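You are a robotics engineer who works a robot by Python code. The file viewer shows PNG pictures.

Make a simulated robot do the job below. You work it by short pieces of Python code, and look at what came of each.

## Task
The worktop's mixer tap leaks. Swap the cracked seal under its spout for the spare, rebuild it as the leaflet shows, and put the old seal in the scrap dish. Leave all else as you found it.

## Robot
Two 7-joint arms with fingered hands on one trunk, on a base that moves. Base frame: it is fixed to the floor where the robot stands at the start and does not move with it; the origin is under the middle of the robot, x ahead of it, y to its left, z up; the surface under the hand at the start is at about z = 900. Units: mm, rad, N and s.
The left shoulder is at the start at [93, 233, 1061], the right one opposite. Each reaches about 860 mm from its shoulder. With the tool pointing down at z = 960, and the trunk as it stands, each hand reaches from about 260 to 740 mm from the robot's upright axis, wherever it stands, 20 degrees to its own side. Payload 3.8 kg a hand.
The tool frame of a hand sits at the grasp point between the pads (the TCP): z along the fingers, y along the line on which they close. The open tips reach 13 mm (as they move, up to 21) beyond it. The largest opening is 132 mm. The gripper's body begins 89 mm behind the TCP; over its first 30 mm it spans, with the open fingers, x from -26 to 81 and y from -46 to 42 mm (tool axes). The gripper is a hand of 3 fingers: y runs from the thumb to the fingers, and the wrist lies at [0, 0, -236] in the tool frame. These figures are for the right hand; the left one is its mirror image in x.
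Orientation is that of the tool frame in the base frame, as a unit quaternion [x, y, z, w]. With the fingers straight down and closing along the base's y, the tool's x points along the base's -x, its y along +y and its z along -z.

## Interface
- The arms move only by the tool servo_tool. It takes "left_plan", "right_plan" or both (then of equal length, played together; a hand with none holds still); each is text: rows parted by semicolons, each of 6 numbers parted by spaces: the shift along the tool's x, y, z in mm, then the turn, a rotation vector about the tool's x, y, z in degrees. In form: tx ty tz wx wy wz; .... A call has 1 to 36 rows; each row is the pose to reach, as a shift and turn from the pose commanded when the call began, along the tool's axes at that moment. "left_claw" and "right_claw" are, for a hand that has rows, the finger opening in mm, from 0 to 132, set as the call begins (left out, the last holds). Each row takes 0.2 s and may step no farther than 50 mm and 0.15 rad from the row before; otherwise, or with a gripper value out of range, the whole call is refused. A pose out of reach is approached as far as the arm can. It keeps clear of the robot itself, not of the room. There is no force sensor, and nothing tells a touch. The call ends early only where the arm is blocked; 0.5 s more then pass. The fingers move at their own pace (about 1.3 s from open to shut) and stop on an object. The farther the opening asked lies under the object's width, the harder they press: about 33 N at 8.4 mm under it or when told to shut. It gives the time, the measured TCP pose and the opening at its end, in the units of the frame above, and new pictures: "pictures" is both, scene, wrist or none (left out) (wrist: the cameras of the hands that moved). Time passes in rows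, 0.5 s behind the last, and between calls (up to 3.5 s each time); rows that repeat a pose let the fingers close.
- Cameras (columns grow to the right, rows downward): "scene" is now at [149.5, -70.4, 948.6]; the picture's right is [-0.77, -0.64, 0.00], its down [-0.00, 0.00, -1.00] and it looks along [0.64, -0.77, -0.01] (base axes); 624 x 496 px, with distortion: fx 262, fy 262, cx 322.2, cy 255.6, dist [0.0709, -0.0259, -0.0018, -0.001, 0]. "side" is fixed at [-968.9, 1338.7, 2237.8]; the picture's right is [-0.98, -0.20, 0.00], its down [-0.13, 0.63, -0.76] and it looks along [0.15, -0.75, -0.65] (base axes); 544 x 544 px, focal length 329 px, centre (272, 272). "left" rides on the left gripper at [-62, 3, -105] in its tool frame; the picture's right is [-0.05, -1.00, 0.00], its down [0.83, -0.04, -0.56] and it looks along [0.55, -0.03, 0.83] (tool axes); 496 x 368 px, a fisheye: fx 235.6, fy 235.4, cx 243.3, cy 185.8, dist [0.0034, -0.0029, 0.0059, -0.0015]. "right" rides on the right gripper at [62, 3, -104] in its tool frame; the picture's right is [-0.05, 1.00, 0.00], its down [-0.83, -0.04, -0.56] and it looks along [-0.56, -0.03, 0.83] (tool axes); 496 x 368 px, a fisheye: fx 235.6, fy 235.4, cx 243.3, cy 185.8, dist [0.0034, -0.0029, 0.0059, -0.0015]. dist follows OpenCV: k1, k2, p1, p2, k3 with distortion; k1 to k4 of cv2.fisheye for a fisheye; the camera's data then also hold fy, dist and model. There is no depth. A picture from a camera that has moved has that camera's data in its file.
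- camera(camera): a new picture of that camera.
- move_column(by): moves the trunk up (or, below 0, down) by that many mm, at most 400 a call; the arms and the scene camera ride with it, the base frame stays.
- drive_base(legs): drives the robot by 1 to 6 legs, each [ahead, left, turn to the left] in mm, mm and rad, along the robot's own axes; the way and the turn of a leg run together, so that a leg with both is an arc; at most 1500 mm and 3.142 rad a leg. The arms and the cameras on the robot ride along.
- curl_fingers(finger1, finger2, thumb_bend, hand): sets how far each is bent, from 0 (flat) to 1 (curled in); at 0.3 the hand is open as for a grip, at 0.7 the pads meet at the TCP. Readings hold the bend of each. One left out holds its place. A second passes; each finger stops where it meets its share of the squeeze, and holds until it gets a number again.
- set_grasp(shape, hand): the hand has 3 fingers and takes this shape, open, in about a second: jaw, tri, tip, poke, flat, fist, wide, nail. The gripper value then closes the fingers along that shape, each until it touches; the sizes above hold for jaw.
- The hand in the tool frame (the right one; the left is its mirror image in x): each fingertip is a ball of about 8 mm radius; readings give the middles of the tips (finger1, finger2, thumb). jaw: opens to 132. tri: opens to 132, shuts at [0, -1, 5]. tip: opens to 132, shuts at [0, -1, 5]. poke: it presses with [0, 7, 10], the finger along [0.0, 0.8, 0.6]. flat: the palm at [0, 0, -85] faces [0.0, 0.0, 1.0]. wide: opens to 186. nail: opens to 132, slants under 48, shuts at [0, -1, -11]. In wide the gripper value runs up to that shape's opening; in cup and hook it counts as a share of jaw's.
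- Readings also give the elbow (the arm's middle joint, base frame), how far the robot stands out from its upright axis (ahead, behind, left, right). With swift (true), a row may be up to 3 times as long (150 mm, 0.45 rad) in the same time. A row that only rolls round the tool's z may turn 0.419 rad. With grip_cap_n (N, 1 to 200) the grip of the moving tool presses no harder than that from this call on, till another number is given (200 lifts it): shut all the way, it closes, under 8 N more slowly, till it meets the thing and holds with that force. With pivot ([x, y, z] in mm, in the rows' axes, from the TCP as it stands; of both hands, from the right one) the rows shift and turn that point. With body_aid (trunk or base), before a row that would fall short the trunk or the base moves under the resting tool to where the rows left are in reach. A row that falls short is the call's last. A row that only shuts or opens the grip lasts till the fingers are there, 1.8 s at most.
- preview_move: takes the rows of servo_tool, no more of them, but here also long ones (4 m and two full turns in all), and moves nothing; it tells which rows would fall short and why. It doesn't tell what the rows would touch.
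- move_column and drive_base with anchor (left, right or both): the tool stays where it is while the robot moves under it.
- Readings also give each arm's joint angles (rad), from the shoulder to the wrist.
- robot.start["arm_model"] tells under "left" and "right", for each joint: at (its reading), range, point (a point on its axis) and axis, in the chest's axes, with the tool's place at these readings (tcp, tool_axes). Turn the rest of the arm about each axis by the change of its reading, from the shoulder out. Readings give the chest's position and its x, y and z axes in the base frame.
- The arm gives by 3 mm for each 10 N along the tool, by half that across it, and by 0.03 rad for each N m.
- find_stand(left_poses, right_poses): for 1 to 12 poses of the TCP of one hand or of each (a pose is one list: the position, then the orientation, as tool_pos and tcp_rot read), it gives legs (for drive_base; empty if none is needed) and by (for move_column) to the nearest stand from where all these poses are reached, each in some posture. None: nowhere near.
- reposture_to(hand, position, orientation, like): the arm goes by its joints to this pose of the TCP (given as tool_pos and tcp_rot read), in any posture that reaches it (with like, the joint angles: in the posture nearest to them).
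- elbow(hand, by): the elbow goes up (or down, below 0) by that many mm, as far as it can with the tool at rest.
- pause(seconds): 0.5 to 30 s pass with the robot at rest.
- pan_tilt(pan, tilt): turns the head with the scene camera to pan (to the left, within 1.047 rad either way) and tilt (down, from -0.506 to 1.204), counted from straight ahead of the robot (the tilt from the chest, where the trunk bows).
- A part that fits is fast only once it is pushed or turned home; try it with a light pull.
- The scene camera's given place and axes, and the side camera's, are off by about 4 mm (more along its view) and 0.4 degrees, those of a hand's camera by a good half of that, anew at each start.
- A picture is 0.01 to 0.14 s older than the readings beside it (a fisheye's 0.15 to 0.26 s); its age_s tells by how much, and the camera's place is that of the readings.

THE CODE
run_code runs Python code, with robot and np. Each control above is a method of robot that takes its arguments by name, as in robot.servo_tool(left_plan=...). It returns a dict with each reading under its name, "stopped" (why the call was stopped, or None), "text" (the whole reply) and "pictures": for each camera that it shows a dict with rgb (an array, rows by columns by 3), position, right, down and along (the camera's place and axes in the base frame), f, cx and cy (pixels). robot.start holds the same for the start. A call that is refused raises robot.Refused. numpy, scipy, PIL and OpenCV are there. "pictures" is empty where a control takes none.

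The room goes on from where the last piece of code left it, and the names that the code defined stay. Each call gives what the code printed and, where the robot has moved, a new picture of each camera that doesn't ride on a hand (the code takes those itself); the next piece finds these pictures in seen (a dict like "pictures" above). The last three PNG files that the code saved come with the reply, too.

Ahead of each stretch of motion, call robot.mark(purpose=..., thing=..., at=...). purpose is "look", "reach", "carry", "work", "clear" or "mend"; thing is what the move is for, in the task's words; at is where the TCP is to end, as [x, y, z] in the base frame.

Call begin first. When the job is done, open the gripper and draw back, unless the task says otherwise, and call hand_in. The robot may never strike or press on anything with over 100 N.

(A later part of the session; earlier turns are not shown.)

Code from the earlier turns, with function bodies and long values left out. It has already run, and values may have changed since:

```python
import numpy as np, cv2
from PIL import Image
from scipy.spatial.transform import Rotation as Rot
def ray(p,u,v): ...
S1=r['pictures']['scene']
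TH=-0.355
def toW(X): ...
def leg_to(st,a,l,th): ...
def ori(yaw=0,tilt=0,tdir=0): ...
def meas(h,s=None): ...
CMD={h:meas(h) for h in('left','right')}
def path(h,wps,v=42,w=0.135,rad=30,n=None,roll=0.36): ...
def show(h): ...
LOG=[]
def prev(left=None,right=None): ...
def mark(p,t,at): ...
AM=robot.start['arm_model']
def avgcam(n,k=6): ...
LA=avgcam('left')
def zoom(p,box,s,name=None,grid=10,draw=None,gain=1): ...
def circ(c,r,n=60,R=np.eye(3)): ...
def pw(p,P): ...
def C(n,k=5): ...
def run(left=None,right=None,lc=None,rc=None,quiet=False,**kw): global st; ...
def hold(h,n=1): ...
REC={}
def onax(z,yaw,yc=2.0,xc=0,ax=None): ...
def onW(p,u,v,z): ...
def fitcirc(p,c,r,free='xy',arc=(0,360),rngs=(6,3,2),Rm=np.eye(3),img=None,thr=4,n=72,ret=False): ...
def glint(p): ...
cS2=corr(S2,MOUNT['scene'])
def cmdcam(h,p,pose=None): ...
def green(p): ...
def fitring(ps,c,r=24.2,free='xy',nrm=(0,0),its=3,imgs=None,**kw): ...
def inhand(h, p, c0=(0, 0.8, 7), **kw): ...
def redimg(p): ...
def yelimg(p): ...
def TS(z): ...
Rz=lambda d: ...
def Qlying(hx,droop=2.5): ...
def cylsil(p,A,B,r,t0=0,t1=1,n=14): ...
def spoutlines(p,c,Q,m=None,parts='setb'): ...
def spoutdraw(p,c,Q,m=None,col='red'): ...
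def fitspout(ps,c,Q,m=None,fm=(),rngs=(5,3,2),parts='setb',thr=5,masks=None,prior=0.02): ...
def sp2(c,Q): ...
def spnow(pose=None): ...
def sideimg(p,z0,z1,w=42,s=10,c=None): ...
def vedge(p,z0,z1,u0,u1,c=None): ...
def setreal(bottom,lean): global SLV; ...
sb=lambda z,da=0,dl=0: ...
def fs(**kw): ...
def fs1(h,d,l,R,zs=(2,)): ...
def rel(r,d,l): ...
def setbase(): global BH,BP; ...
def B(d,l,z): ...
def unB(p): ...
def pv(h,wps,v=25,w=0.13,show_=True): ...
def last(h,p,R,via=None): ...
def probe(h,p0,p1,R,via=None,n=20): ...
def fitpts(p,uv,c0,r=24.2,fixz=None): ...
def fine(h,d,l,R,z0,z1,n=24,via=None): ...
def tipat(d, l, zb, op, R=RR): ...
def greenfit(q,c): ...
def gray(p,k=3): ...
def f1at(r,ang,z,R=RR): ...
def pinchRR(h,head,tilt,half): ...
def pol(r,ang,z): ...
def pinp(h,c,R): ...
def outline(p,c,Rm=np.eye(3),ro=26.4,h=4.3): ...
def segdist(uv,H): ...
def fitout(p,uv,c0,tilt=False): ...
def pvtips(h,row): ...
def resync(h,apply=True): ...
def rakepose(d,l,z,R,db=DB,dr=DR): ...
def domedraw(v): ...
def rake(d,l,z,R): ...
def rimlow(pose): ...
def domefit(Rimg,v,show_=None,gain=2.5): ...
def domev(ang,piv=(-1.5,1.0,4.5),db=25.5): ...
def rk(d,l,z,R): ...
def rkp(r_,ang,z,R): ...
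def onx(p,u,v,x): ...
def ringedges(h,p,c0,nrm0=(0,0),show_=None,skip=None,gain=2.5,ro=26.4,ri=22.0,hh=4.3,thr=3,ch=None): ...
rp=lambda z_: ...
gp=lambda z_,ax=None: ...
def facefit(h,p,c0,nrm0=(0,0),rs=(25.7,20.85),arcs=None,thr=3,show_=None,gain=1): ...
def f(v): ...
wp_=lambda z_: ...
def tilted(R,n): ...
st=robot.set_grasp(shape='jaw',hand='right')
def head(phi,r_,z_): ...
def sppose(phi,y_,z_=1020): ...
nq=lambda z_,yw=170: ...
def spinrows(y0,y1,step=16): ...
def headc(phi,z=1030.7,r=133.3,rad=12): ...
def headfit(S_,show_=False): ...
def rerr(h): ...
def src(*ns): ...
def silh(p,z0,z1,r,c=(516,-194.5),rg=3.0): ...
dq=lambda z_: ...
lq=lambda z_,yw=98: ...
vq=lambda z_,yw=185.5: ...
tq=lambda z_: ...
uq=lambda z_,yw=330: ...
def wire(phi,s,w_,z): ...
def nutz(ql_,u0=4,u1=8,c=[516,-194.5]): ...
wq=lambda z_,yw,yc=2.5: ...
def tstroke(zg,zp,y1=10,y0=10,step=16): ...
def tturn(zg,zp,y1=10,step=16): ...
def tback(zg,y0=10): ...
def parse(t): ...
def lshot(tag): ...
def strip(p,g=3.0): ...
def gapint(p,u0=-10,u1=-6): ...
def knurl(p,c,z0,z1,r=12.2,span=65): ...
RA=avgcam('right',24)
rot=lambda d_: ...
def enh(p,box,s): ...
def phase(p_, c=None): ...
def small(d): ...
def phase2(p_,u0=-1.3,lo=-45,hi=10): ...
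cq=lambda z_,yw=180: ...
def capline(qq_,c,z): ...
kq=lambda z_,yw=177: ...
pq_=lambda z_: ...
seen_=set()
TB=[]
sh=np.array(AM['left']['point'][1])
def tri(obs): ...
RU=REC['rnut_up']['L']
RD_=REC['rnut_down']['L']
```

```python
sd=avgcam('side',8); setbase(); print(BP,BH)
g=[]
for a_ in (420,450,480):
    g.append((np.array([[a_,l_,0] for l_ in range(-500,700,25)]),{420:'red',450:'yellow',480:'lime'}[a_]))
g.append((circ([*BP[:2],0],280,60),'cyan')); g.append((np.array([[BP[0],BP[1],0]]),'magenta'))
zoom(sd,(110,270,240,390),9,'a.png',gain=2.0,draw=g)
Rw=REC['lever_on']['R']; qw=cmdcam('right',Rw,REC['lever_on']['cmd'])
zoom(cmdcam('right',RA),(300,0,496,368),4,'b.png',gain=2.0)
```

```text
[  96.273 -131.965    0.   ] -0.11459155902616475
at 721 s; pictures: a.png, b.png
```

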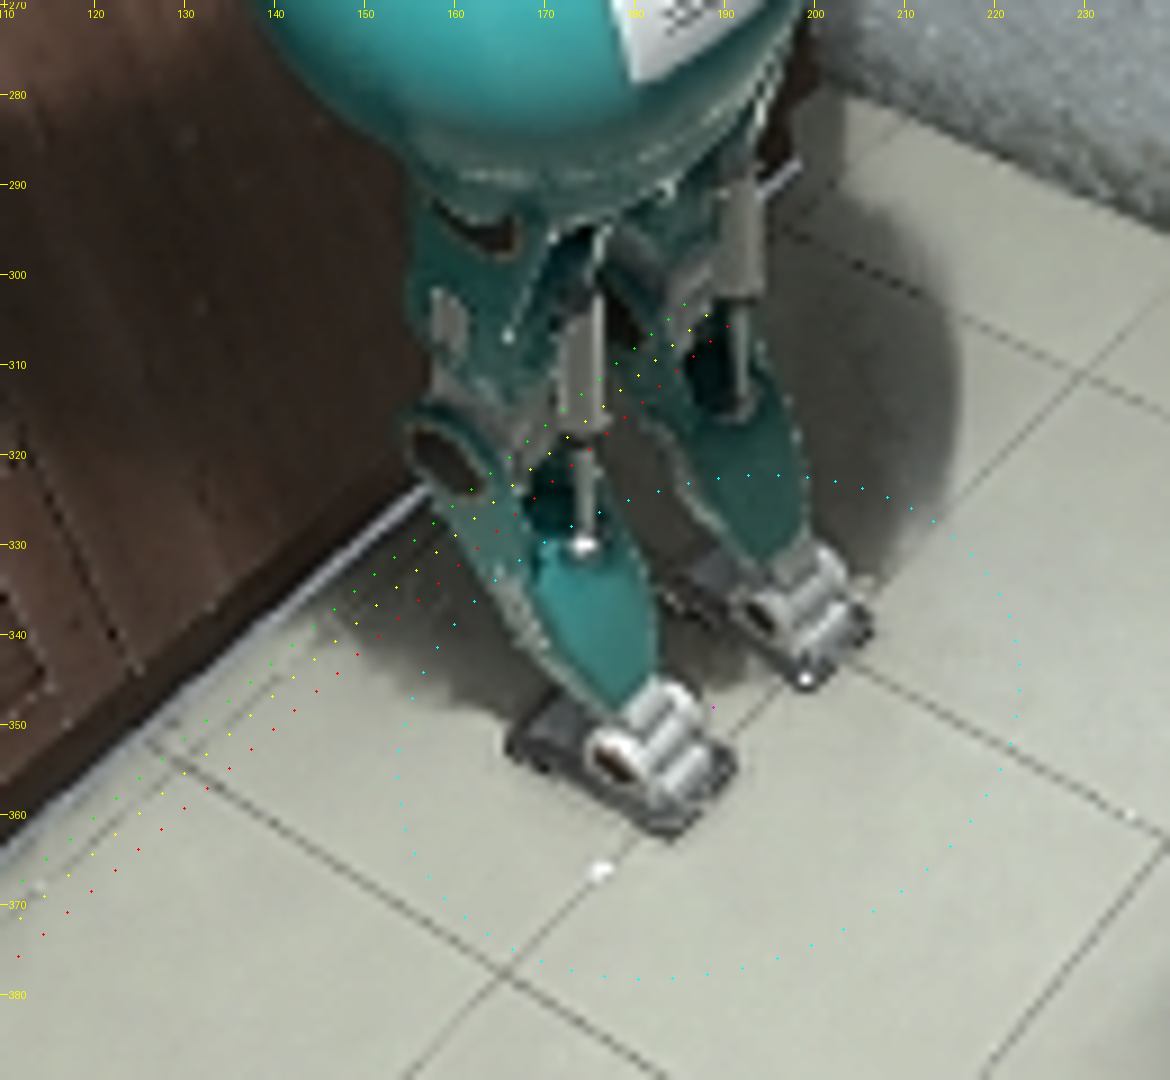

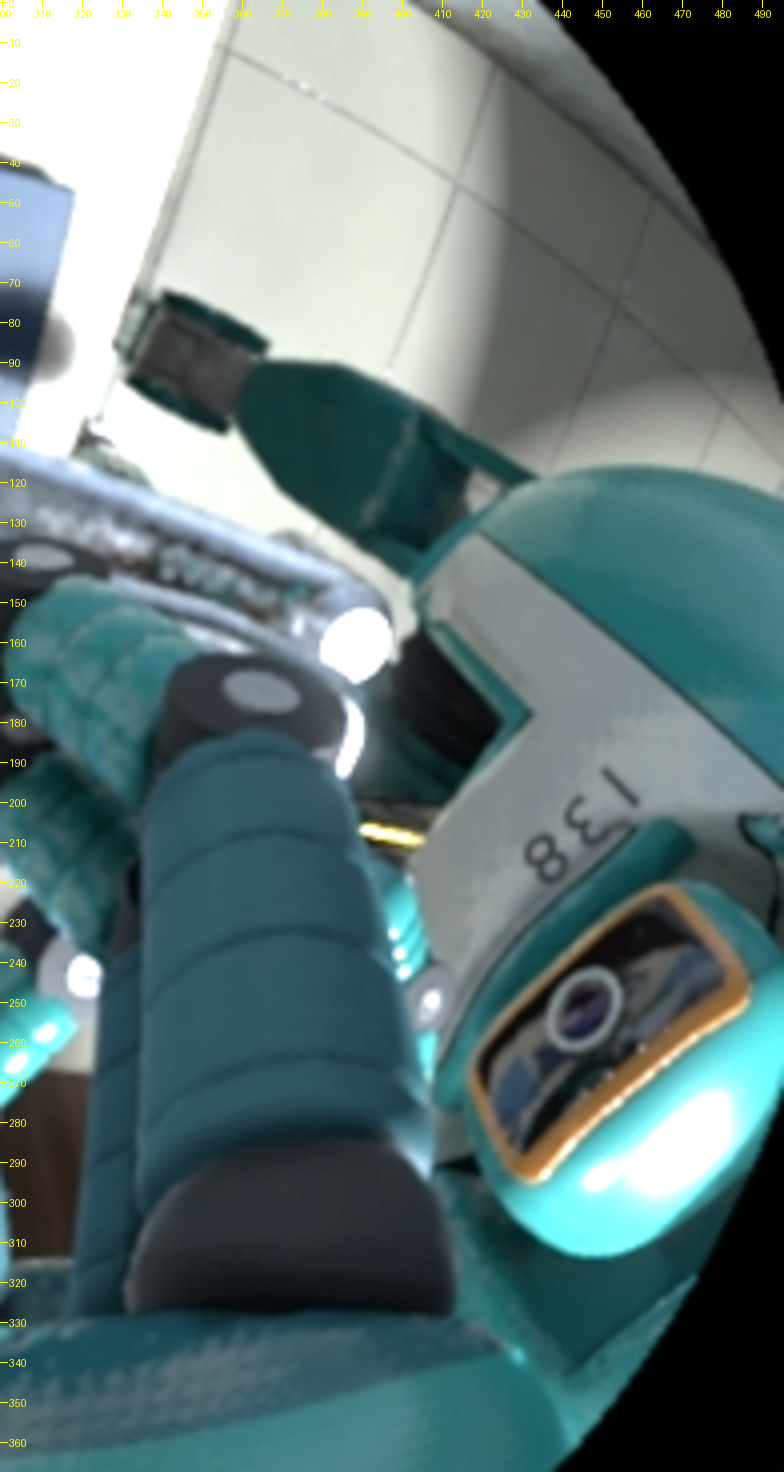

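```python
def segd(P,A,B_):
    d=B_-A; t=np.clip((P-A)@d/(d@d),0,1); return np.linalg.norm(P-A-t[...,None]*d,axis=-1)
HB=[np.array(x,float) for x in [(761,331,952),(769,294,968),(770,287,1030),(768,296,1090),(762,335,1094)]]
def obst(P):
    P=np.atleast_2d(P)
    h=np.min([segd(P,HB[i],HB[i+1]) for i in range(4)],0)-12
    r=np.hypot(P[:,0]-755,P[:,1]-405); rad=np.interp(P[:,2],[900,935,936,1120],[92,92,82,66]); dz=np.maximum(P[:,2]-1122,0)
    k=np.hypot(np.maximum(r-rad,0),dz); k=np.minimum(k,np.linalg.norm(P-[755,405,1132],axis=1)-16)
    e=np.array([142,268.])/np.hypot(142,268); s=np.clip((P[:,0]-820)*e[0]+(P[:,2]-900)*e[1],0,304)
    lf=np.sqrt((P[:,0]-820-s*e[0])**2+(P[:,2]-900-s*e[1])**2+np.maximum(P[:,1]-160,0)**2)
    tub=np.hypot(np.maximum(np.hypot(P[:,0]-540,P[:,1]-370)-75,0),np.maximum(P[:,2]-1015,0))
    return np.stack([h,k,lf,1020-P[:,0],tub],1)
def handpts(p,R):
    L_=[((0,0,-236),44),((0,0,-195),40),((0,0,-160),44),((0,12,-115),36),((0,-12,-115),36),((-66,3,-118),24),((30,0,-120),22)]
    for x,y in((12,1),(-12,1),(0,-1)): L_+=[((x,y*64,-56),13),((x,y*44,-16),11),((x,y*31,5),10)]
    return np.array([p+R@np.array(c,float) for c,_ in L_]),np.array([r for _,r in L_])
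def clear(p,R,el):
    P,r=handpts(p,R); w_=P[0]; F=w_+np.linspace(0,1,10)[:,None]*(el-w_)
    D=obst(np.r_[P,F])-np.r_[r,np.linspace(40,52,10)][:,None]; return D.min(0)
res=[]
for tl in (15,25,35):
  for az in (35,45,55,65):
    R_=ori(az,tl,az); p_=np.array([930,318,925.]); w_=p_-236*R_[:,2]
    for ba,bl,bh in [(a_,l_,h_) for a_ in(130,) for l_ in(0,60,120) for h_ in(-30,-40,-50)]:
        s_=np.array([ba,bl,0])+Rz(bh)@[23,233,1210]; D=np.linalg.norm(w_-s_)
        if D>600: continue
        u=(w_-s_)/D; x=(323**2-299**2+D*D)/(2*D); rr=np.sqrt(323**2-x*x); n1=np.cross([0,0,1],u); n1/=np.linalg.norm(n1); n2=np.cross(u,n1)
        cs=[clear(p_,R_,s_+u*x+rr*(n1*np.cos(g)+n2*np.sin(g))) for g in np.radians([0,30,60])]
        res.append((round(min(c.min() for c in cs[1:])),tl,az,ba,bl,bh,round(D),np.round(cs[0].min()),np.round(cs[1])))
for r in sorted(res,key=lambda x:-x[0])[:22]: print(r)
```

```text
(35, 15, 45, 130, 0, -50, 584, np.float64(19.0), array([ 38.,  35.,  85.,  42., 163.]))
(35, 25, 55, 130, 0, -50, 564, np.float64(13.0), array([ 35.,  37.,  56.,  38., 164.]))
(34, 15, 35, 130, 0, -50, 580, np.float64(13.0), array([ 36.,  34.,  91.,  41., 162.]))
(33, 15, 45, 130, 60, -50, 572, np.float64(5.0), array([ 40.,  33.,  85.,  42., 166.]))
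(33, 15, 55, 130, 0, -50, 590, np.float64(19.0), array([ 40.,  38.,  76.,  33., 162.]))
(33, 15, 55, 130, 60, -50, 580, np.float64(9.0), array([ 41.,  36.,  76.,  33., 165.]))
(33, 25, 55, 130, 60, -50, 556, np.float64(9.0), array([ 33.,  37.,  56.,  38., 165.]))
(32, 15, 35, 130, 0, -40, 597, np.float64(16.0), array([ 32.,  32.,  91.,  41., 153.]))
(32, 25, 55, 130, 0, -40, 584, np.float64(15.0), array([ 32.,  37.,  56.,  38., 155.]))
(32, 25, 55, 130, 120, -50, 554, np.float64(-4.0), array([ 32.,  32.,  56.,  38., 166.]))
(32, 35, 55, 130, 0, -50, 542, np.float64(11.0), array([ 32.,  37.,  41.,  43., 158.]))
(31, 25, 45, 130, 0, -50, 553, np.float64(8.0), array([ 31.,  32.,  69.,  48., 163.]))
(31, 35, 55, 130, 0, -30, 593, np.float64(19.0), array([ 31.,  37.,  41.,  43., 137.]))
(31, 35, 55, 130, 0, -40, 564, np.float64(12.0), array([ 31.,  37.,  41.,  43., 149.]))
(30, 15, 45, 130, 60, -40, 594, np.float64(9.0), array([ 34.,  30.,  85.,  42., 154.]))
(30, 15, 55, 130, 120, -50, 575, np.float64(1.0), array([ 43.,  30.,  76.,  33., 168.]))
(30, 25, 45, 130, 60, -50, 544, np.float64(2.0), array([ 30.,  32.,  69.,  48., 165.]))
(29, 15, 35, 130, 60, -50, 567, np.float64(2.0), array([ 38.,  29.,  91.,  41., 166.]))
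(29, 15, 45, 130, 120, -50, 567, np.float64(-1.0), array([ 41.,  29.,  85.,  42., 169.]))
(29, 25, 45, 130, 0, -40, 573, np.float64(8.0), array([ 29.,  32.,  69.,  48., 154.]))
(29, 25, 55, 130, 60, -40, 580, np.float64(10.0), array([ 29.,  37.,  56.,  38., 154.]))
(29, 25, 65, 130, 0, -40, 598, np.float64(21.0), array([ 39.,  41.,  41.,  29., 152.]))
at 721 s; pictures: none, as the robot has not moved
```

```python
os_=np.array([567.5,165.5]); oq=lambda z_,yw=10:onax(z_,yw,1.0,0,os_)
mark('reach','old seal',oq(920.7)[0])
PR=[pq_(1103),pq_(1112)]; p0=CMD['right']; CMD['right']=PR[-1]
PR+=path('right',[(np.array([514,-205,1145.]),ori(177)),(np.array([470,-350,1155.]),ori(177)),(np.array([400,-450,1140.]),ori(175))],v=34,rad=40); CMD['right']=p0
PL=path('left',[(np.array([480,-20,1090.]),ori(70,45,-90)),(np.array([555,140,1010.]),ori(15,5,-90)),oq(962)],v=34,rad=40)+[oq(957),oq(956)]
prev(PL,PR); print(len(PL),len(PR))
run(left=PL[:4],right=PR[:4],quiet=True); run(left=PL[4:],right=PR[4:],lc=64,rc=70)
L=C('left',6); ql=cmdcam('left',L); S=C('scene',8)
zoom(ql,(170,60,330,220),6,'a.png',draw=[(circ([*os_,914.8],26.5),'red'),(circ([*os_,914.8],21.5),'red')])
Image.fromarray(S['rgb']).resize((1248,992),Image.BICUBIC).save('b.png'); print(headfit(S),glint(S))
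```

```text
17 rows: every row is in reach
left fingertips at the last pose, as now bent (base frame): [[605.0, -23.0, 951.0], [581.0, -19.0, 951.0], [585.0, -67.0, 952.0]]
right fingertips at the last pose, as now bent (base frame): [[229.0, -566.0, 1139.0], [209.0, -553.0, 1138.0], [218.0, -563.0, 1140.0]]
17 13
t 726.0 rows 13
left pos [566.8 165.1 956.5] err [-0.8  0.6  0.5] rot err(W,deg) [-0.2   0.3   0.24] open 63.2 jaw 
   tips [[-11.8, 39.3, 4.3], [12.2, 39.3, 6.3], [0.3, -40.5, 4.2]] J [1.253, 1.201, -1.009, 1.714, -1.588, 1.604, -0.618] elbow [ 335.  349. 1184.]
right pos [ 399.7 -450.7 1139.5] err [-0.3 -0.7 -0.5] rot err(W,deg) [0.23 0.03 0.27] open 69.8 jaw 
   tips [[11.9, 43.1, 4.7], [-11.8, 42.8, 5.1], [-0.5, -43.6, 3.6]] J [1.74, 1.754, -1.114, 2.182, -1.051, 1.749, -0.593] elbow [ 197. -664. 1310.]
(np.float32(-90.47423), np.float64(184.25), np.float64(1030.75)) [1006.9]
at 726 s; pictures: scene, side, a.png, b.png
```

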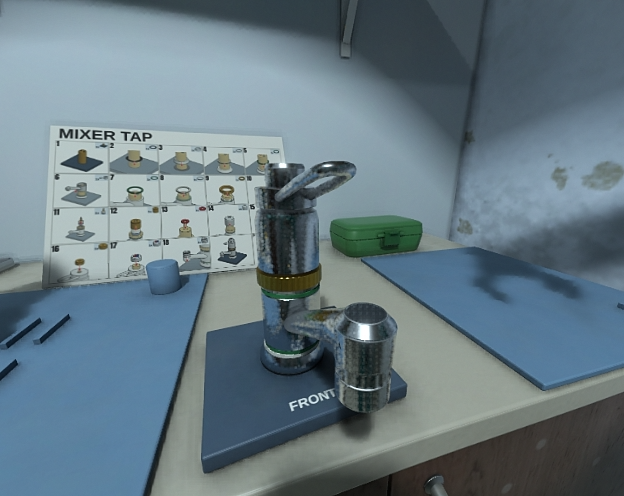

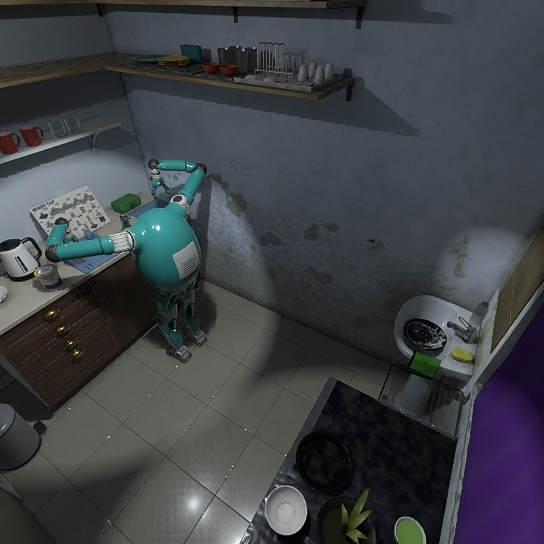

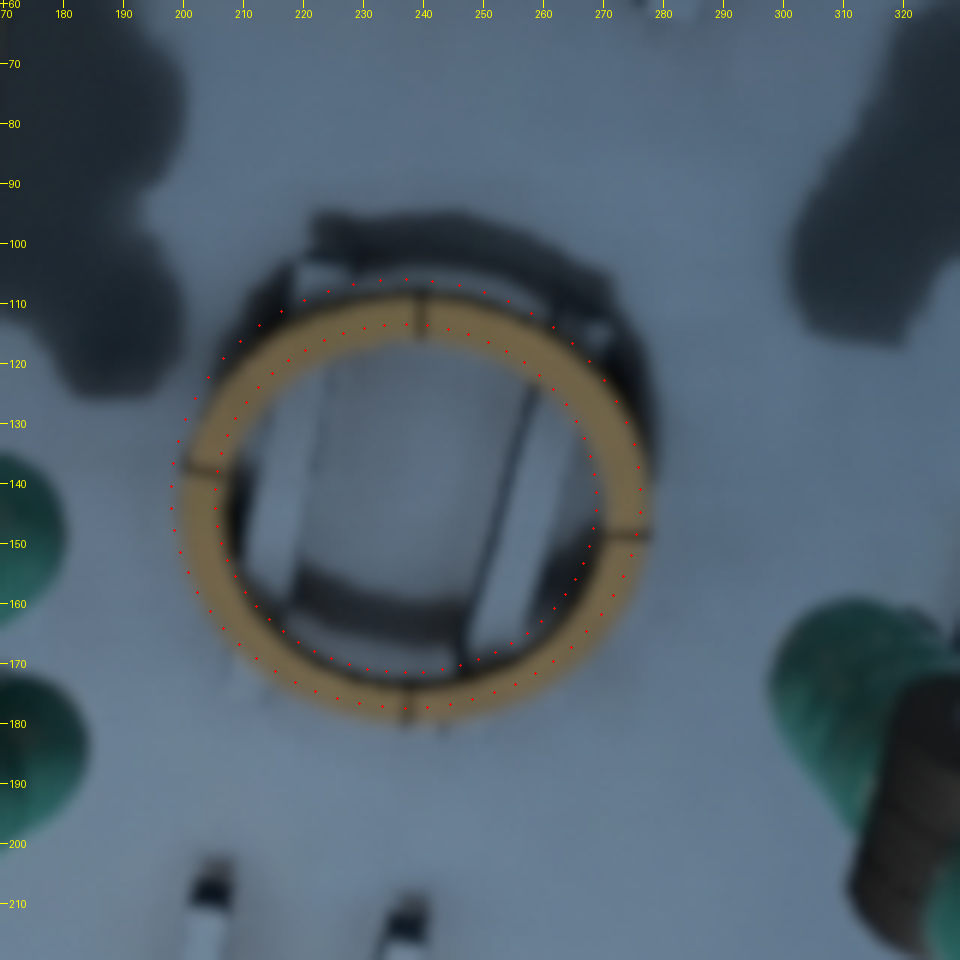

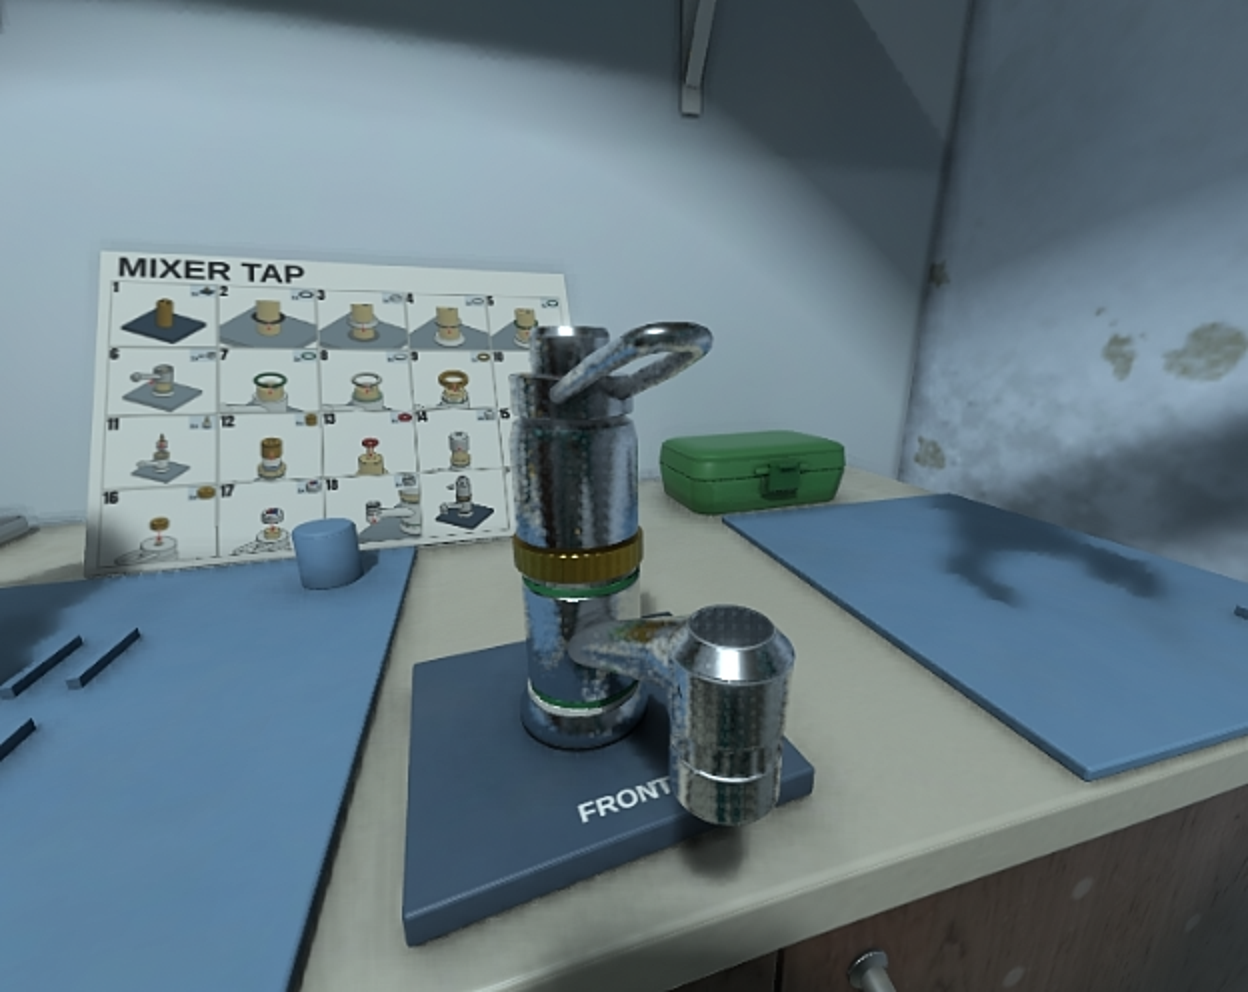

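```python
def levdir(p_,c_):
    # the loop's right-most edge, seen against the wall
    best=[]
    for phi in np.arange(178,194,.25):
        t=np.radians(phi); e=np.array([np.cos(t),np.sin(t)]); n=np.array([e[1],-e[0]])
        P=np.array([[*(np.array(c_)+e*s_-n*w_),1068.5+0.29*(s_-20)] for s_,w_ in [(60,13),(75,11),(83,9.5),(86,7)]])
        best.append((phi,pw(p_,P)[:,0].max()))
    return best
for nm,p_,c_ in (('first',REC['cap_pick']['S'],[516.1,-195.6]),('now',S,[516,-195.1])):
    b=levdir(p_,c_); print(nm,[(x,round(y,1)) for x,y in b[20:50:4]])
a=zoom(REC['cap_pick']['S'],(250,140,370,220),7); b=zoom(S,(250,140,370,220),7)
im=Image.new('RGB',(a.width*2,a.height)); im.paste(a,(0,0)); im.paste(b,(a.width,0)); im.save('a.png')
print(fitcirc(ql,[566,164,917],26.2,free='xyr',thr=3,img=None), fitcirc(ql,[566,164,917],21.4,free='xyr',thr=3))
```

```text
first [(np.float64(183.0), np.float64(343.3)), (np.float64(184.0), np.float64(345.6)), (np.float64(185.0), np.float64(347.9)), (np.float64(186.0), np.float64(350.1)), (np.float64(187.0), np.float64(352.3)), (np.float64(188.0), np.float64(354.5)), (np.float64(189.0), np.float64(356.6)), (np.float64(190.0), np.float64(358.6))]
now [(np.float64(183.0), np.float64(335.2)), (np.float64(184.0), np.float64(337.5)), (np.float64(185.0), np.float64(339.9)), (np.float64(186.0), np.float64(342.2)), (np.float64(187.0), np.float64(344.4)), (np.float64(188.0), np.float64(346.6)), (np.float64(189.0), np.float64(348.7)), (np.float64(190.0), np.float64(350.8))]
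(array([566.48, 164.25, 917.  ]), np.float64(26.26), 70, 0.2) (array([566.39, 164.26, 917.  ]), np.float64(21.5), 70, 0.17)
at 726 s; pictures: a.png
```

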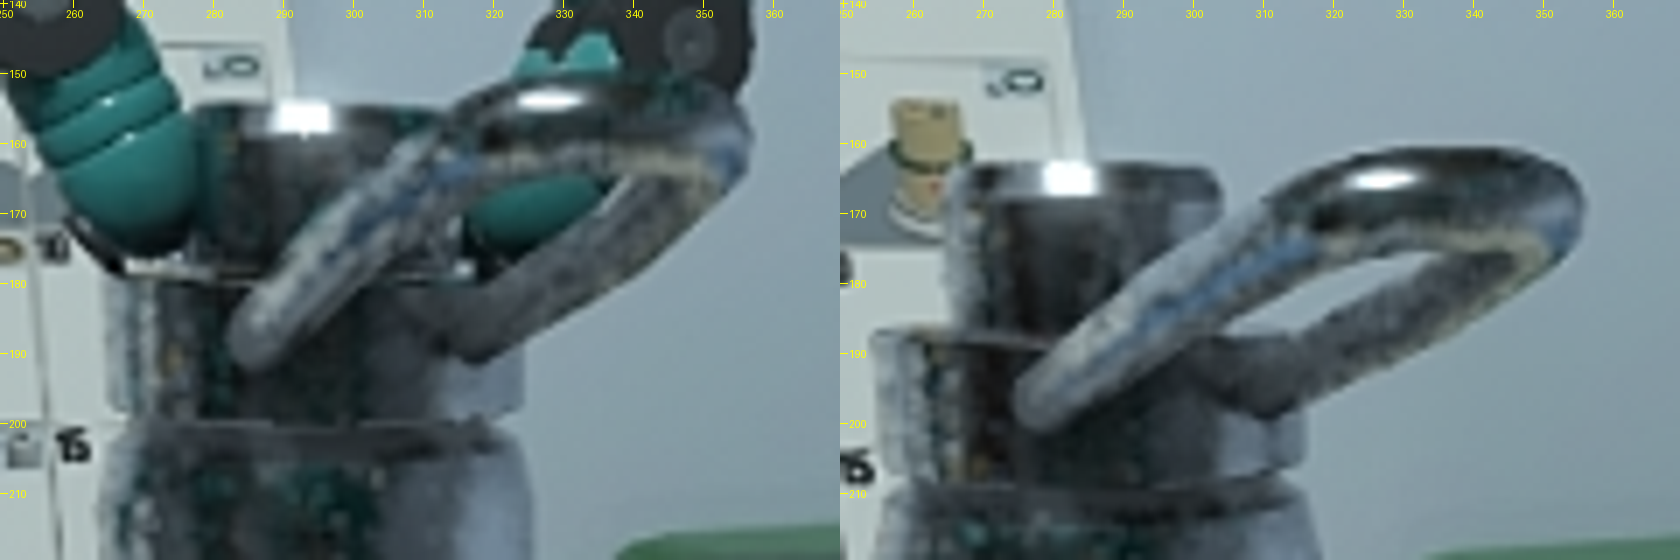

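```python
os_=np.array([566.4,164.3])
lc_=np.array([516.8+58*np.cos(np.radians(184.6)),-194.6+58*np.sin(np.radians(184.6))]); hq=lambda z_:onax(z_,184.6,-0.3,0,lc_)
mark('work','lever',hq(1084.5)[0])
PR=path('right',[(np.array([445,-290,1138.]),ori(182)),hq(1128),hq(1088)],v=32,rad=25)+[hq(1084.5)]
PL=path('left',[oq(940),oq(920.7)],n=len(PR))
prev(PL,PR); run(left=PL,right=PR)
L=C('left',4); Rr=C('right',4)
a=zoom(L,(130,90,360,260),4); b=zoom(Rr,(130,60,360,230),4)
im=Image.new('RGB',(a.width*2,a.height)); im.paste(a,(0,0)); im.paste(b,(a.width,0)); im.save('a.png')
```

```text
12 rows: every row is in reach
left fingertips at the last pose, as now bent (base frame): [[607.0, -7.0, 915.0], [583.0, -3.0, 914.0], [580.0, -84.0, 916.0]]
right fingertips at the last pose, as now bent (base frame): [[361.0, -391.0, 1079.0], [338.0, -385.0, 1079.0], [373.0, -304.0, 1080.0]]
t 728.9 rows 12
left pos [567.3 163.1 921.7] err [ 0.7 -0.3  1. ] rot err(W,deg) [-0.06  0.22  0.36] open 63.4 jaw 
   tips [[-11.8, 39.3, 4.3], [11.6, 39.9, 5.1], [0.3, -40.5, 4.2]] J [1.199, 1.169, -1.038, 1.7, -1.641, 1.548, -0.62] elbow [ 336.  351. 1169.]
right pos [ 457.2 -200.4 1083.6] err [-1.9 -0.8 -0.9] rot err(W,deg) [-0.02  0.11 -0.  ] open 69.9 jaw 
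   tips [[11.9, 43.1, 4.7], [-11.8, 42.8, 5.1], [-0.5, -43.6, 3.6]] J [1.857, 0.909, -1.253, 1.969, -1.232, 1.595, -0.178] elbow [ 402. -493. 1305.]
at 729 s; pictures: scene, side, a.png
```

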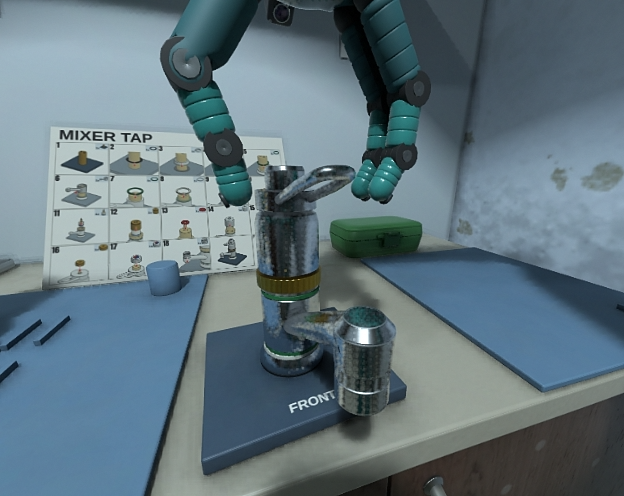

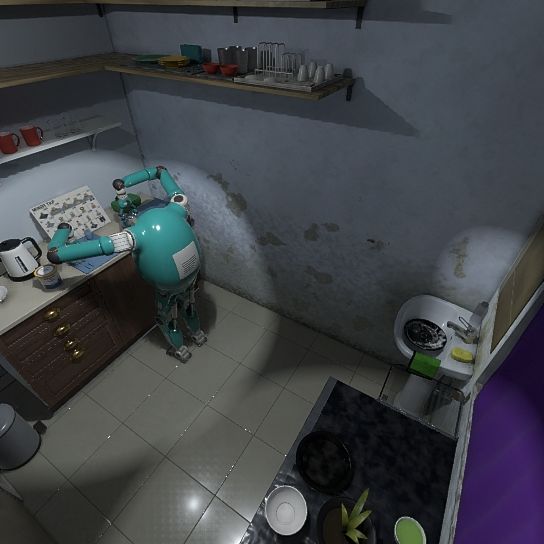

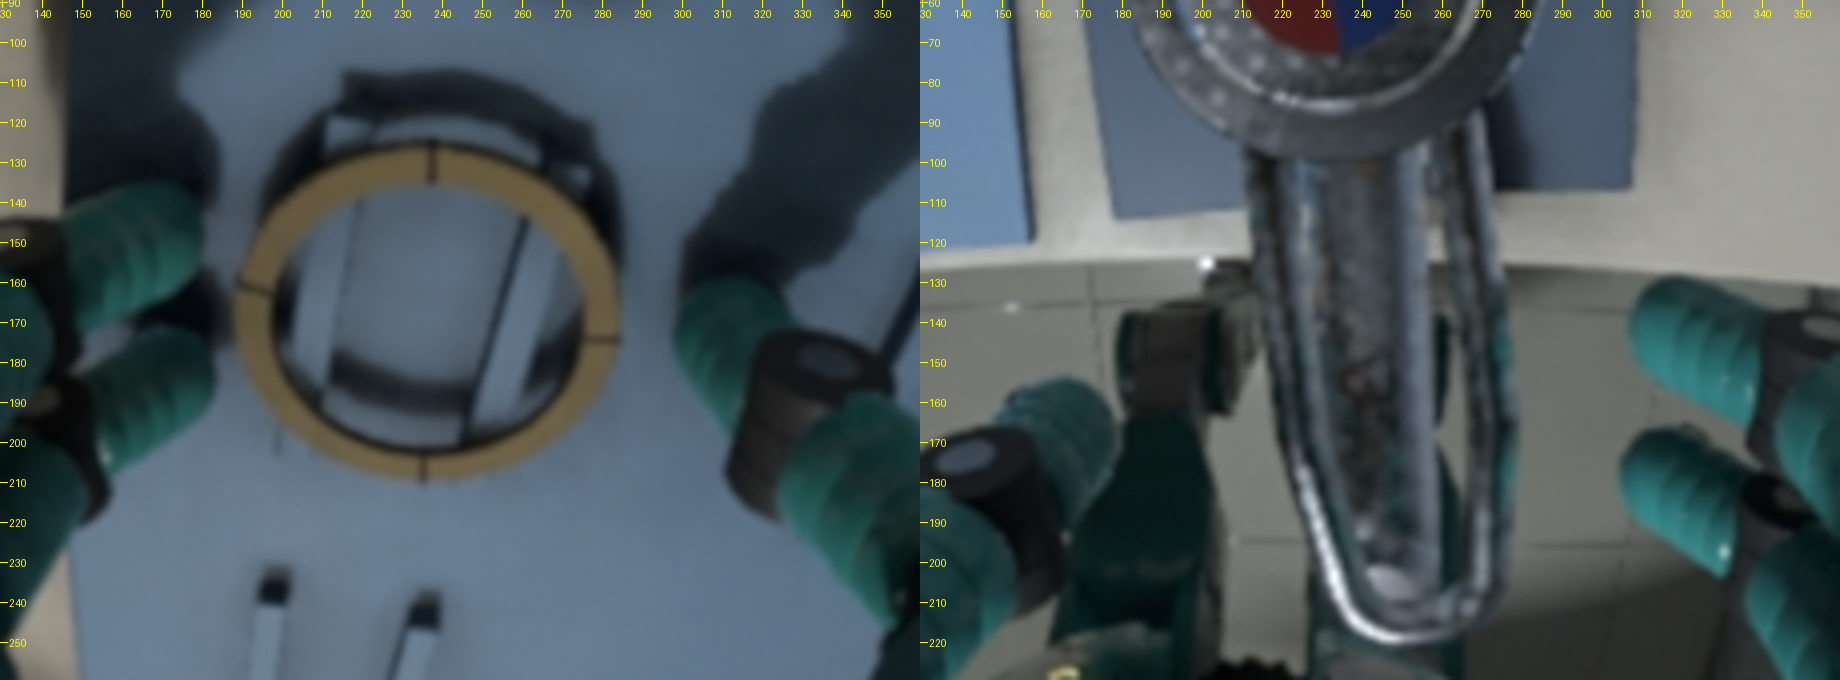

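```python
run(left=[oq(920.3)]*4,right=hold('right',4),lc=43,rc=32,grip_cap_n=8)
L=C('left',4); Rr=C('right',4); S=C('scene',6)
a=zoom(L,(130,90,360,260),4); b=zoom(Rr,(130,60,360,230),4)
im=Image.new('RGB',(a.width*2,a.height)); im.paste(a,(0,0)); im.paste(b,(a.width,0)); im.save('a.png')
zoom(S,(250,140,370,220),7,'b.png'); print([(x,round(y,1)) for x,y in levdir(S,[516,-195.1])[20:50:4]])
```

```text
t 730.6 rows 4
left pos [567.3 163.6 921.7] err [0.7 0.3 1.4] rot err(W,deg) [0.05 0.25 0.36] open 45.9 jaw 
   tips [[-11.2, 30.9, 5.3], [12.0, 31.4, 4.4], [0.3, -30.7, 3.7]] J [1.199, 1.171, -1.038, 1.7, -1.641, 1.548, -0.621] elbow [ 333.  351. 1170.]
right pos [ 456.8 -200.5 1083.8] err [-2.2 -1.  -0.7] rot err(W,deg) [-0.02  0.11 -0.  ] open 31.3 jaw 
   tips [[11.9, 24.5, 5.2], [-12.6, 23.9, 5.9], [0.3, -25.1, 4.3]] J [1.857, 0.911, -1.253, 1.97, -1.232, 1.597, -0.176] elbow [ 402. -493. 1305.]
[(np.float64(183.0), np.float64(334.6)), (np.float64(184.0), np.float64(337.0)), (np.float64(185.0), np.float64(339.3)), (np.float64(186.0), np.float64(341.6)), (np.float64(187.0), np.float64(343.8)), (np.float64(188.0), np.float64(346.0)), (np.float64(189.0), np.float64(348.1)), (np.float64(190.0), np.float64(350.2))]
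at 731 s; pictures: scene, side, a.png, b.png
```

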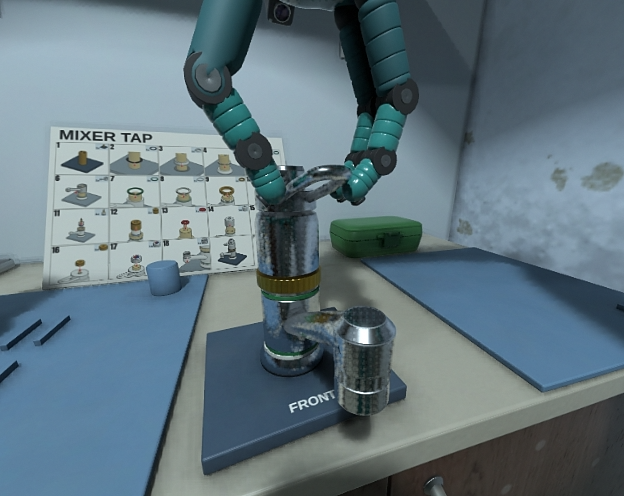

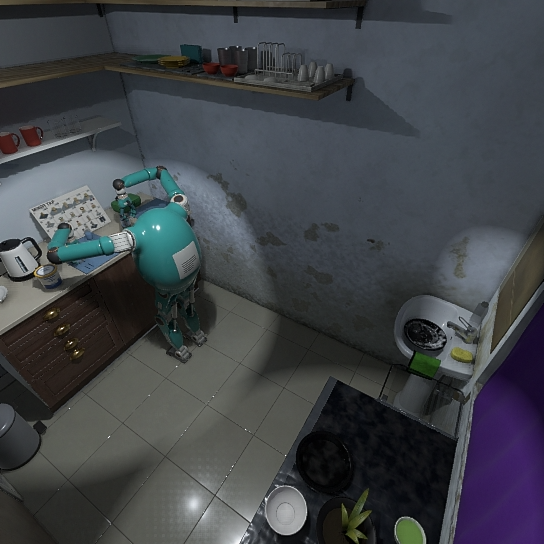

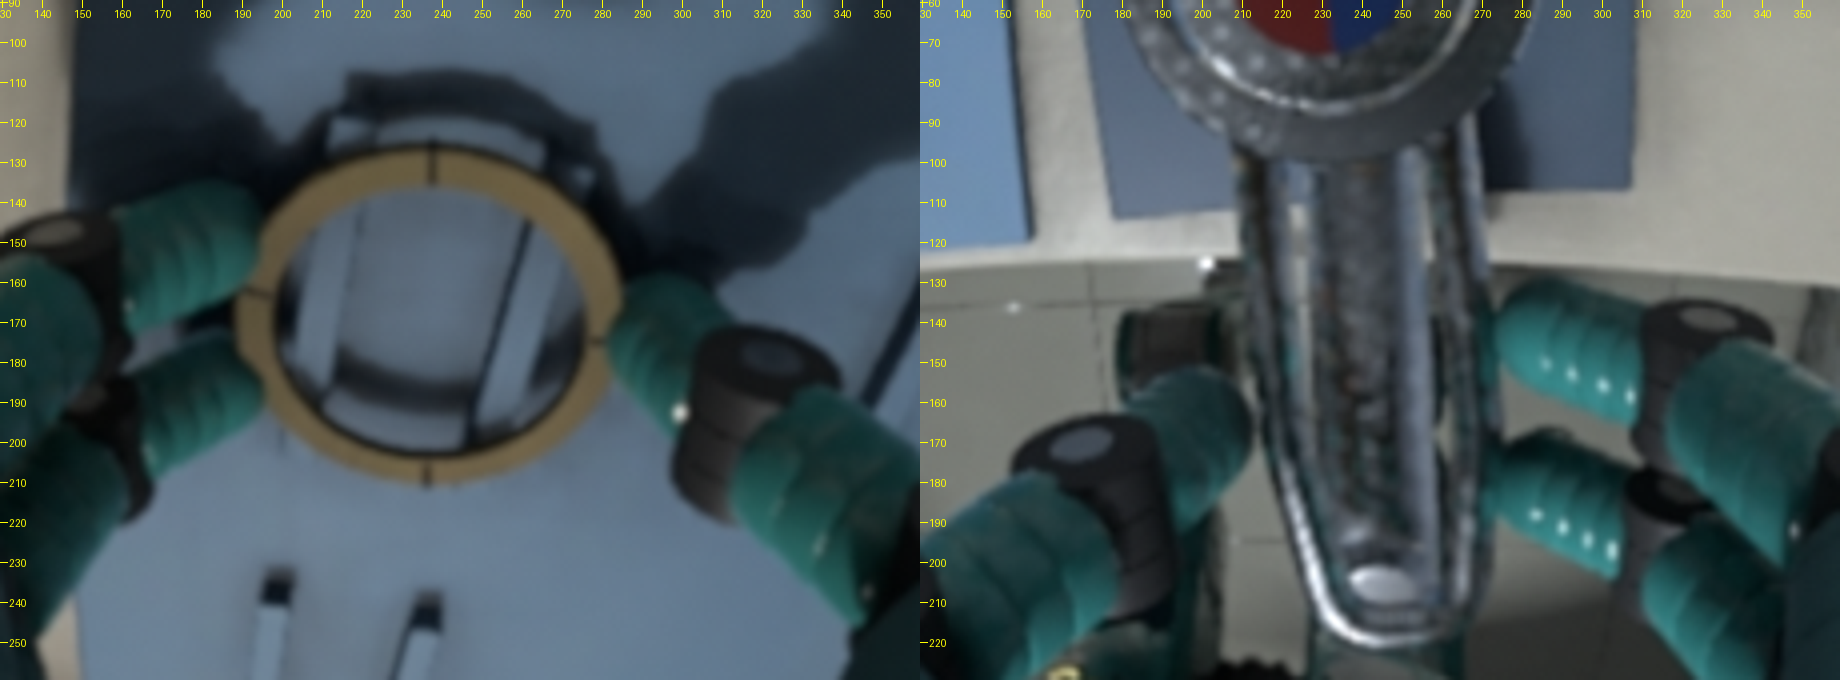

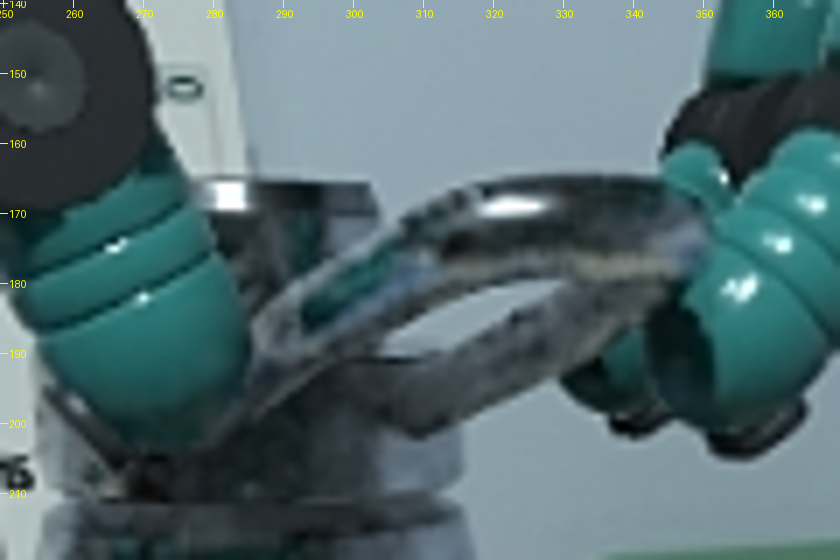

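```python
lc_=lc_+[0,2.4]
run(right=[onax(1084.5,184.6,-0.3,0,lc_-[0,1.2]),hq(1084.5),hq(1084.5)],quiet=True)
S=C('scene',6); a=zoom(S,(250,140,370,220),7)
mark('carry','old seal',[930,318,925])
PR=[hq(1084.6),hq(1087),hq(1096)]; p0=CMD['right']; CMD['right']=PR[-1]
PR+=path('right',[hq(1130),(np.array([440,-300,1145.]),ori(182)),(np.array([400,-450,1140.]),ori(175))],v=34,rad=30); CMD['right']=p0
PL=[oq(922),oq(927),oq(936)]; p0=CMD['left']; CMD['left']=PL[-1]
PL+=path('left',[oq(975),(np.array([545,175,1040.]),ori(40))],n=len(PR)-3); CMD['left']=p0
run(left=PL,right=PR,rc=70)
L=C('left',4); S=C('scene',6); b=zoom(S,(250,140,370,220),7)
im=Image.new('RGB',(a.width*2,a.height)); im.paste(a,(0,0)); im.paste(b,(a.width,0)); im.save('b.png')
print([(x,round(y,1)) for x,y in levdir(S,[516,-195.1])[20:50:4]],headfit(S))
Image.fromarray(L['rgb']).resize((992,736),Image.BICUBIC).save('a.png')
```

```text
t 734.4 rows 13
left pos [ 543.2  174.4 1040.3] err [-1.8 -0.6  0.3] rot err(W,deg) [ 0.18  0.37 -0.08] open 45.6 jaw 
   tips [[-11.2, 30.9, 5.3], [12.1, 30.7, 5.1], [0.3, -30.7, 3.7]] J [1.353, 1.297, -0.935, 1.772, -1.459, 1.747, -0.082] elbow [ 317.  361. 1223.]
right pos [ 400.4 -449.4 1140. ] err [0.4 0.6 0. ] rot err(W,deg) [-0.11 -0.02  0.05] open 70.2 jaw 
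   tips [[12.0, 43.7, 4.5], [-11.1, 43.1, 4.6], [0.2, -44.7, 4.3]] J [1.705, 1.744, -1.079, 2.183, -1.059, 1.752, -0.581] elbow [ 202. -661. 1308.]
[(np.float64(183.0), np.float64(335.2)), (np.float64(184.0), np.float64(337.6)), (np.float64(185.0), np.float64(339.9)), (np.float64(186.0), np.float64(342.2)), (np.float64(187.0), np.float64(344.5)), (np.float64(188.0), np.float64(346.6)), (np.float64(189.0), np.float64(348.8)), (np.float64(190.0), np.float64(350.9))] (np.float32(-88.80438), np.float64(184.25), np.float64(1030.75))
at 734 s; pictures: scene, side, b.png, a.png
```

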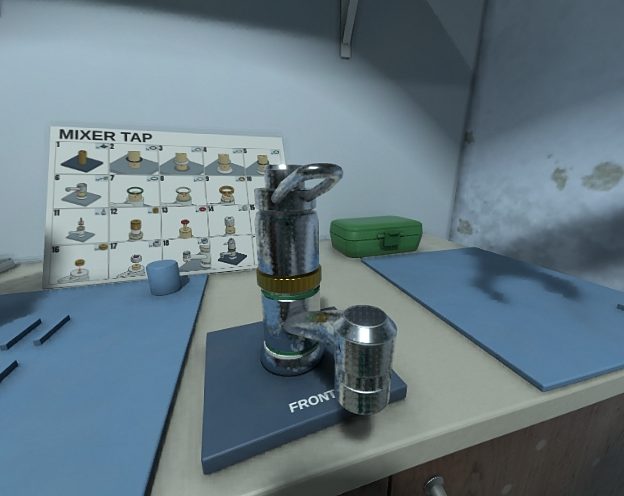

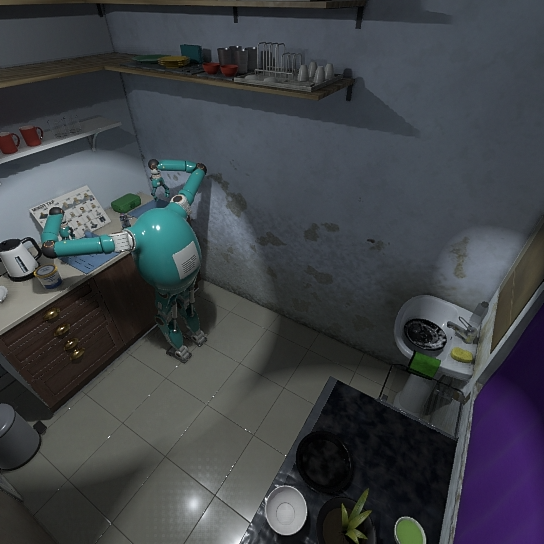

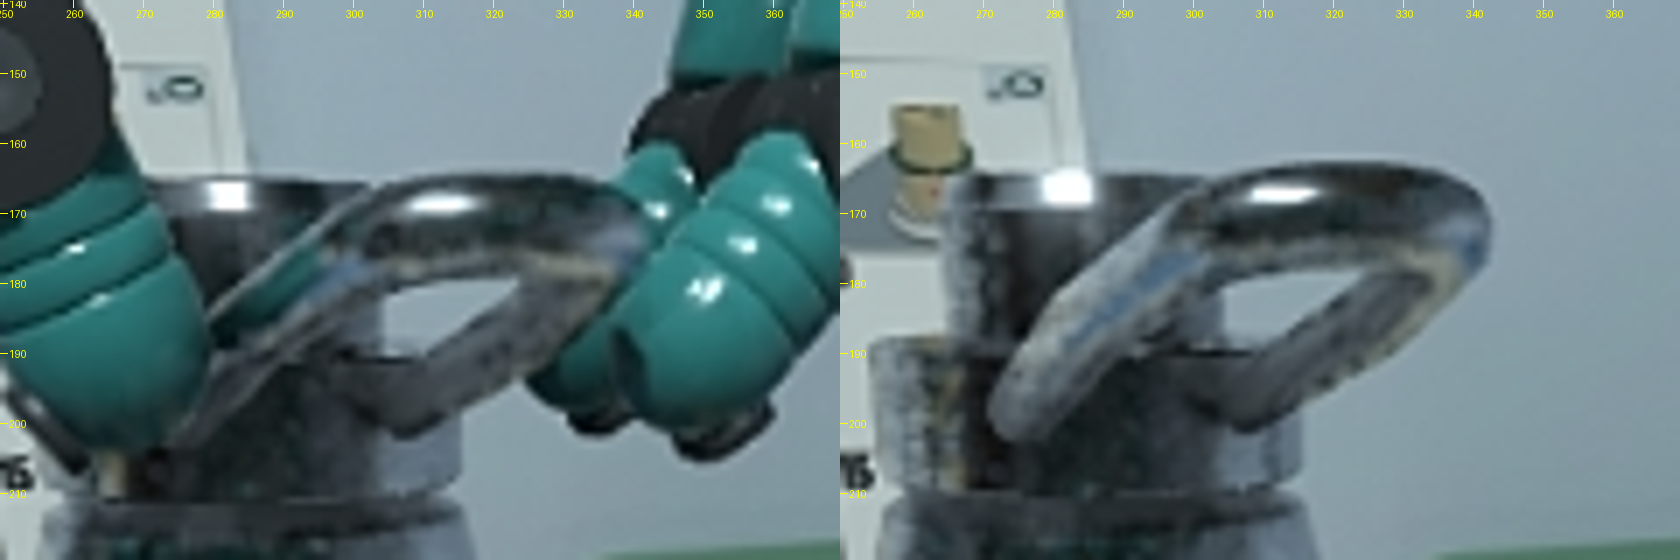

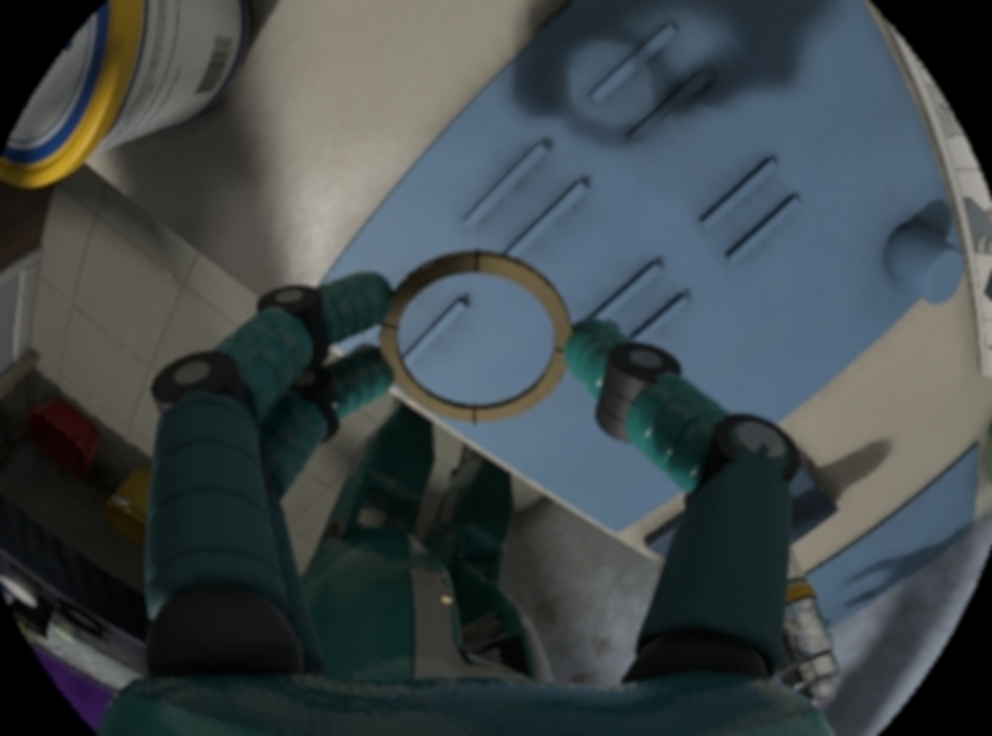

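```python
leg=leg_to(st,125,10,TH+np.radians(-42)); print(leg)
r=robot.drive_base(legs=[leg]); st=r; LOG.append(r['text']); print(r['stopped'],r['robot x, y, heading'])
r=robot.pan_tilt(pan=0.95,tilt=0.15); st=r; LOG.append(r['text'])
setbase(); print(BP,BH)
for h in('left','right'): CMD[h]=meas(h); resync(h); show(h)
S=C('scene',8); Image.fromarray(S['rgb']).resize((1248,992),Image.BICUBIC).save('a.png'); print(toW(S['position']))
```

```text
[-24.603647741736705, 146.07943006411205, -0.7330382858376185]
None [123.8, -32.0, -1.082]
[127.322  13.284   0.   ] -41.71132748552393
left 14 resid 0.42 dp [ 0.65 -0.14 -0.12] drot [-0.09  0.01 -0.06]
left pos [ 661.5  -58.1 1039.8] err [-0.6  0.1  0.1] rot err(W,deg) [ 0.09 -0.01  0.06] open 45.5 jaw 
   tips [[-11.2, 30.9, 5.3], [12.1, 30.7, 5.1], [0.3, -30.7, 3.7]] J [1.349, 1.302, -0.934, 1.78, -1.461, 1.738, -0.08] elbow [ 618.  234. 1223.]
right 14 resid 0.46 dp [-0.15 -0.11 -1.1 ] drot [0.03 0.   0.03]
right pos [ 137.5 -428.2 1139.8] err [0.2 0.1 1.1] rot err(W,deg) [-0.03 -0.   -0.03] open 70.2 jaw 
   tips [[12.0, 43.7, 4.5], [-11.1, 43.1, 4.6], [0.2, -44.7, 4.3]] J [1.705, 1.742, -1.08, 2.183, -1.061, 1.752, -0.579] elbow [-152. -451. 1307.]
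[ 299.433  -54.39  1101.752]
at 739 s; pictures: scene, side, a.png
```

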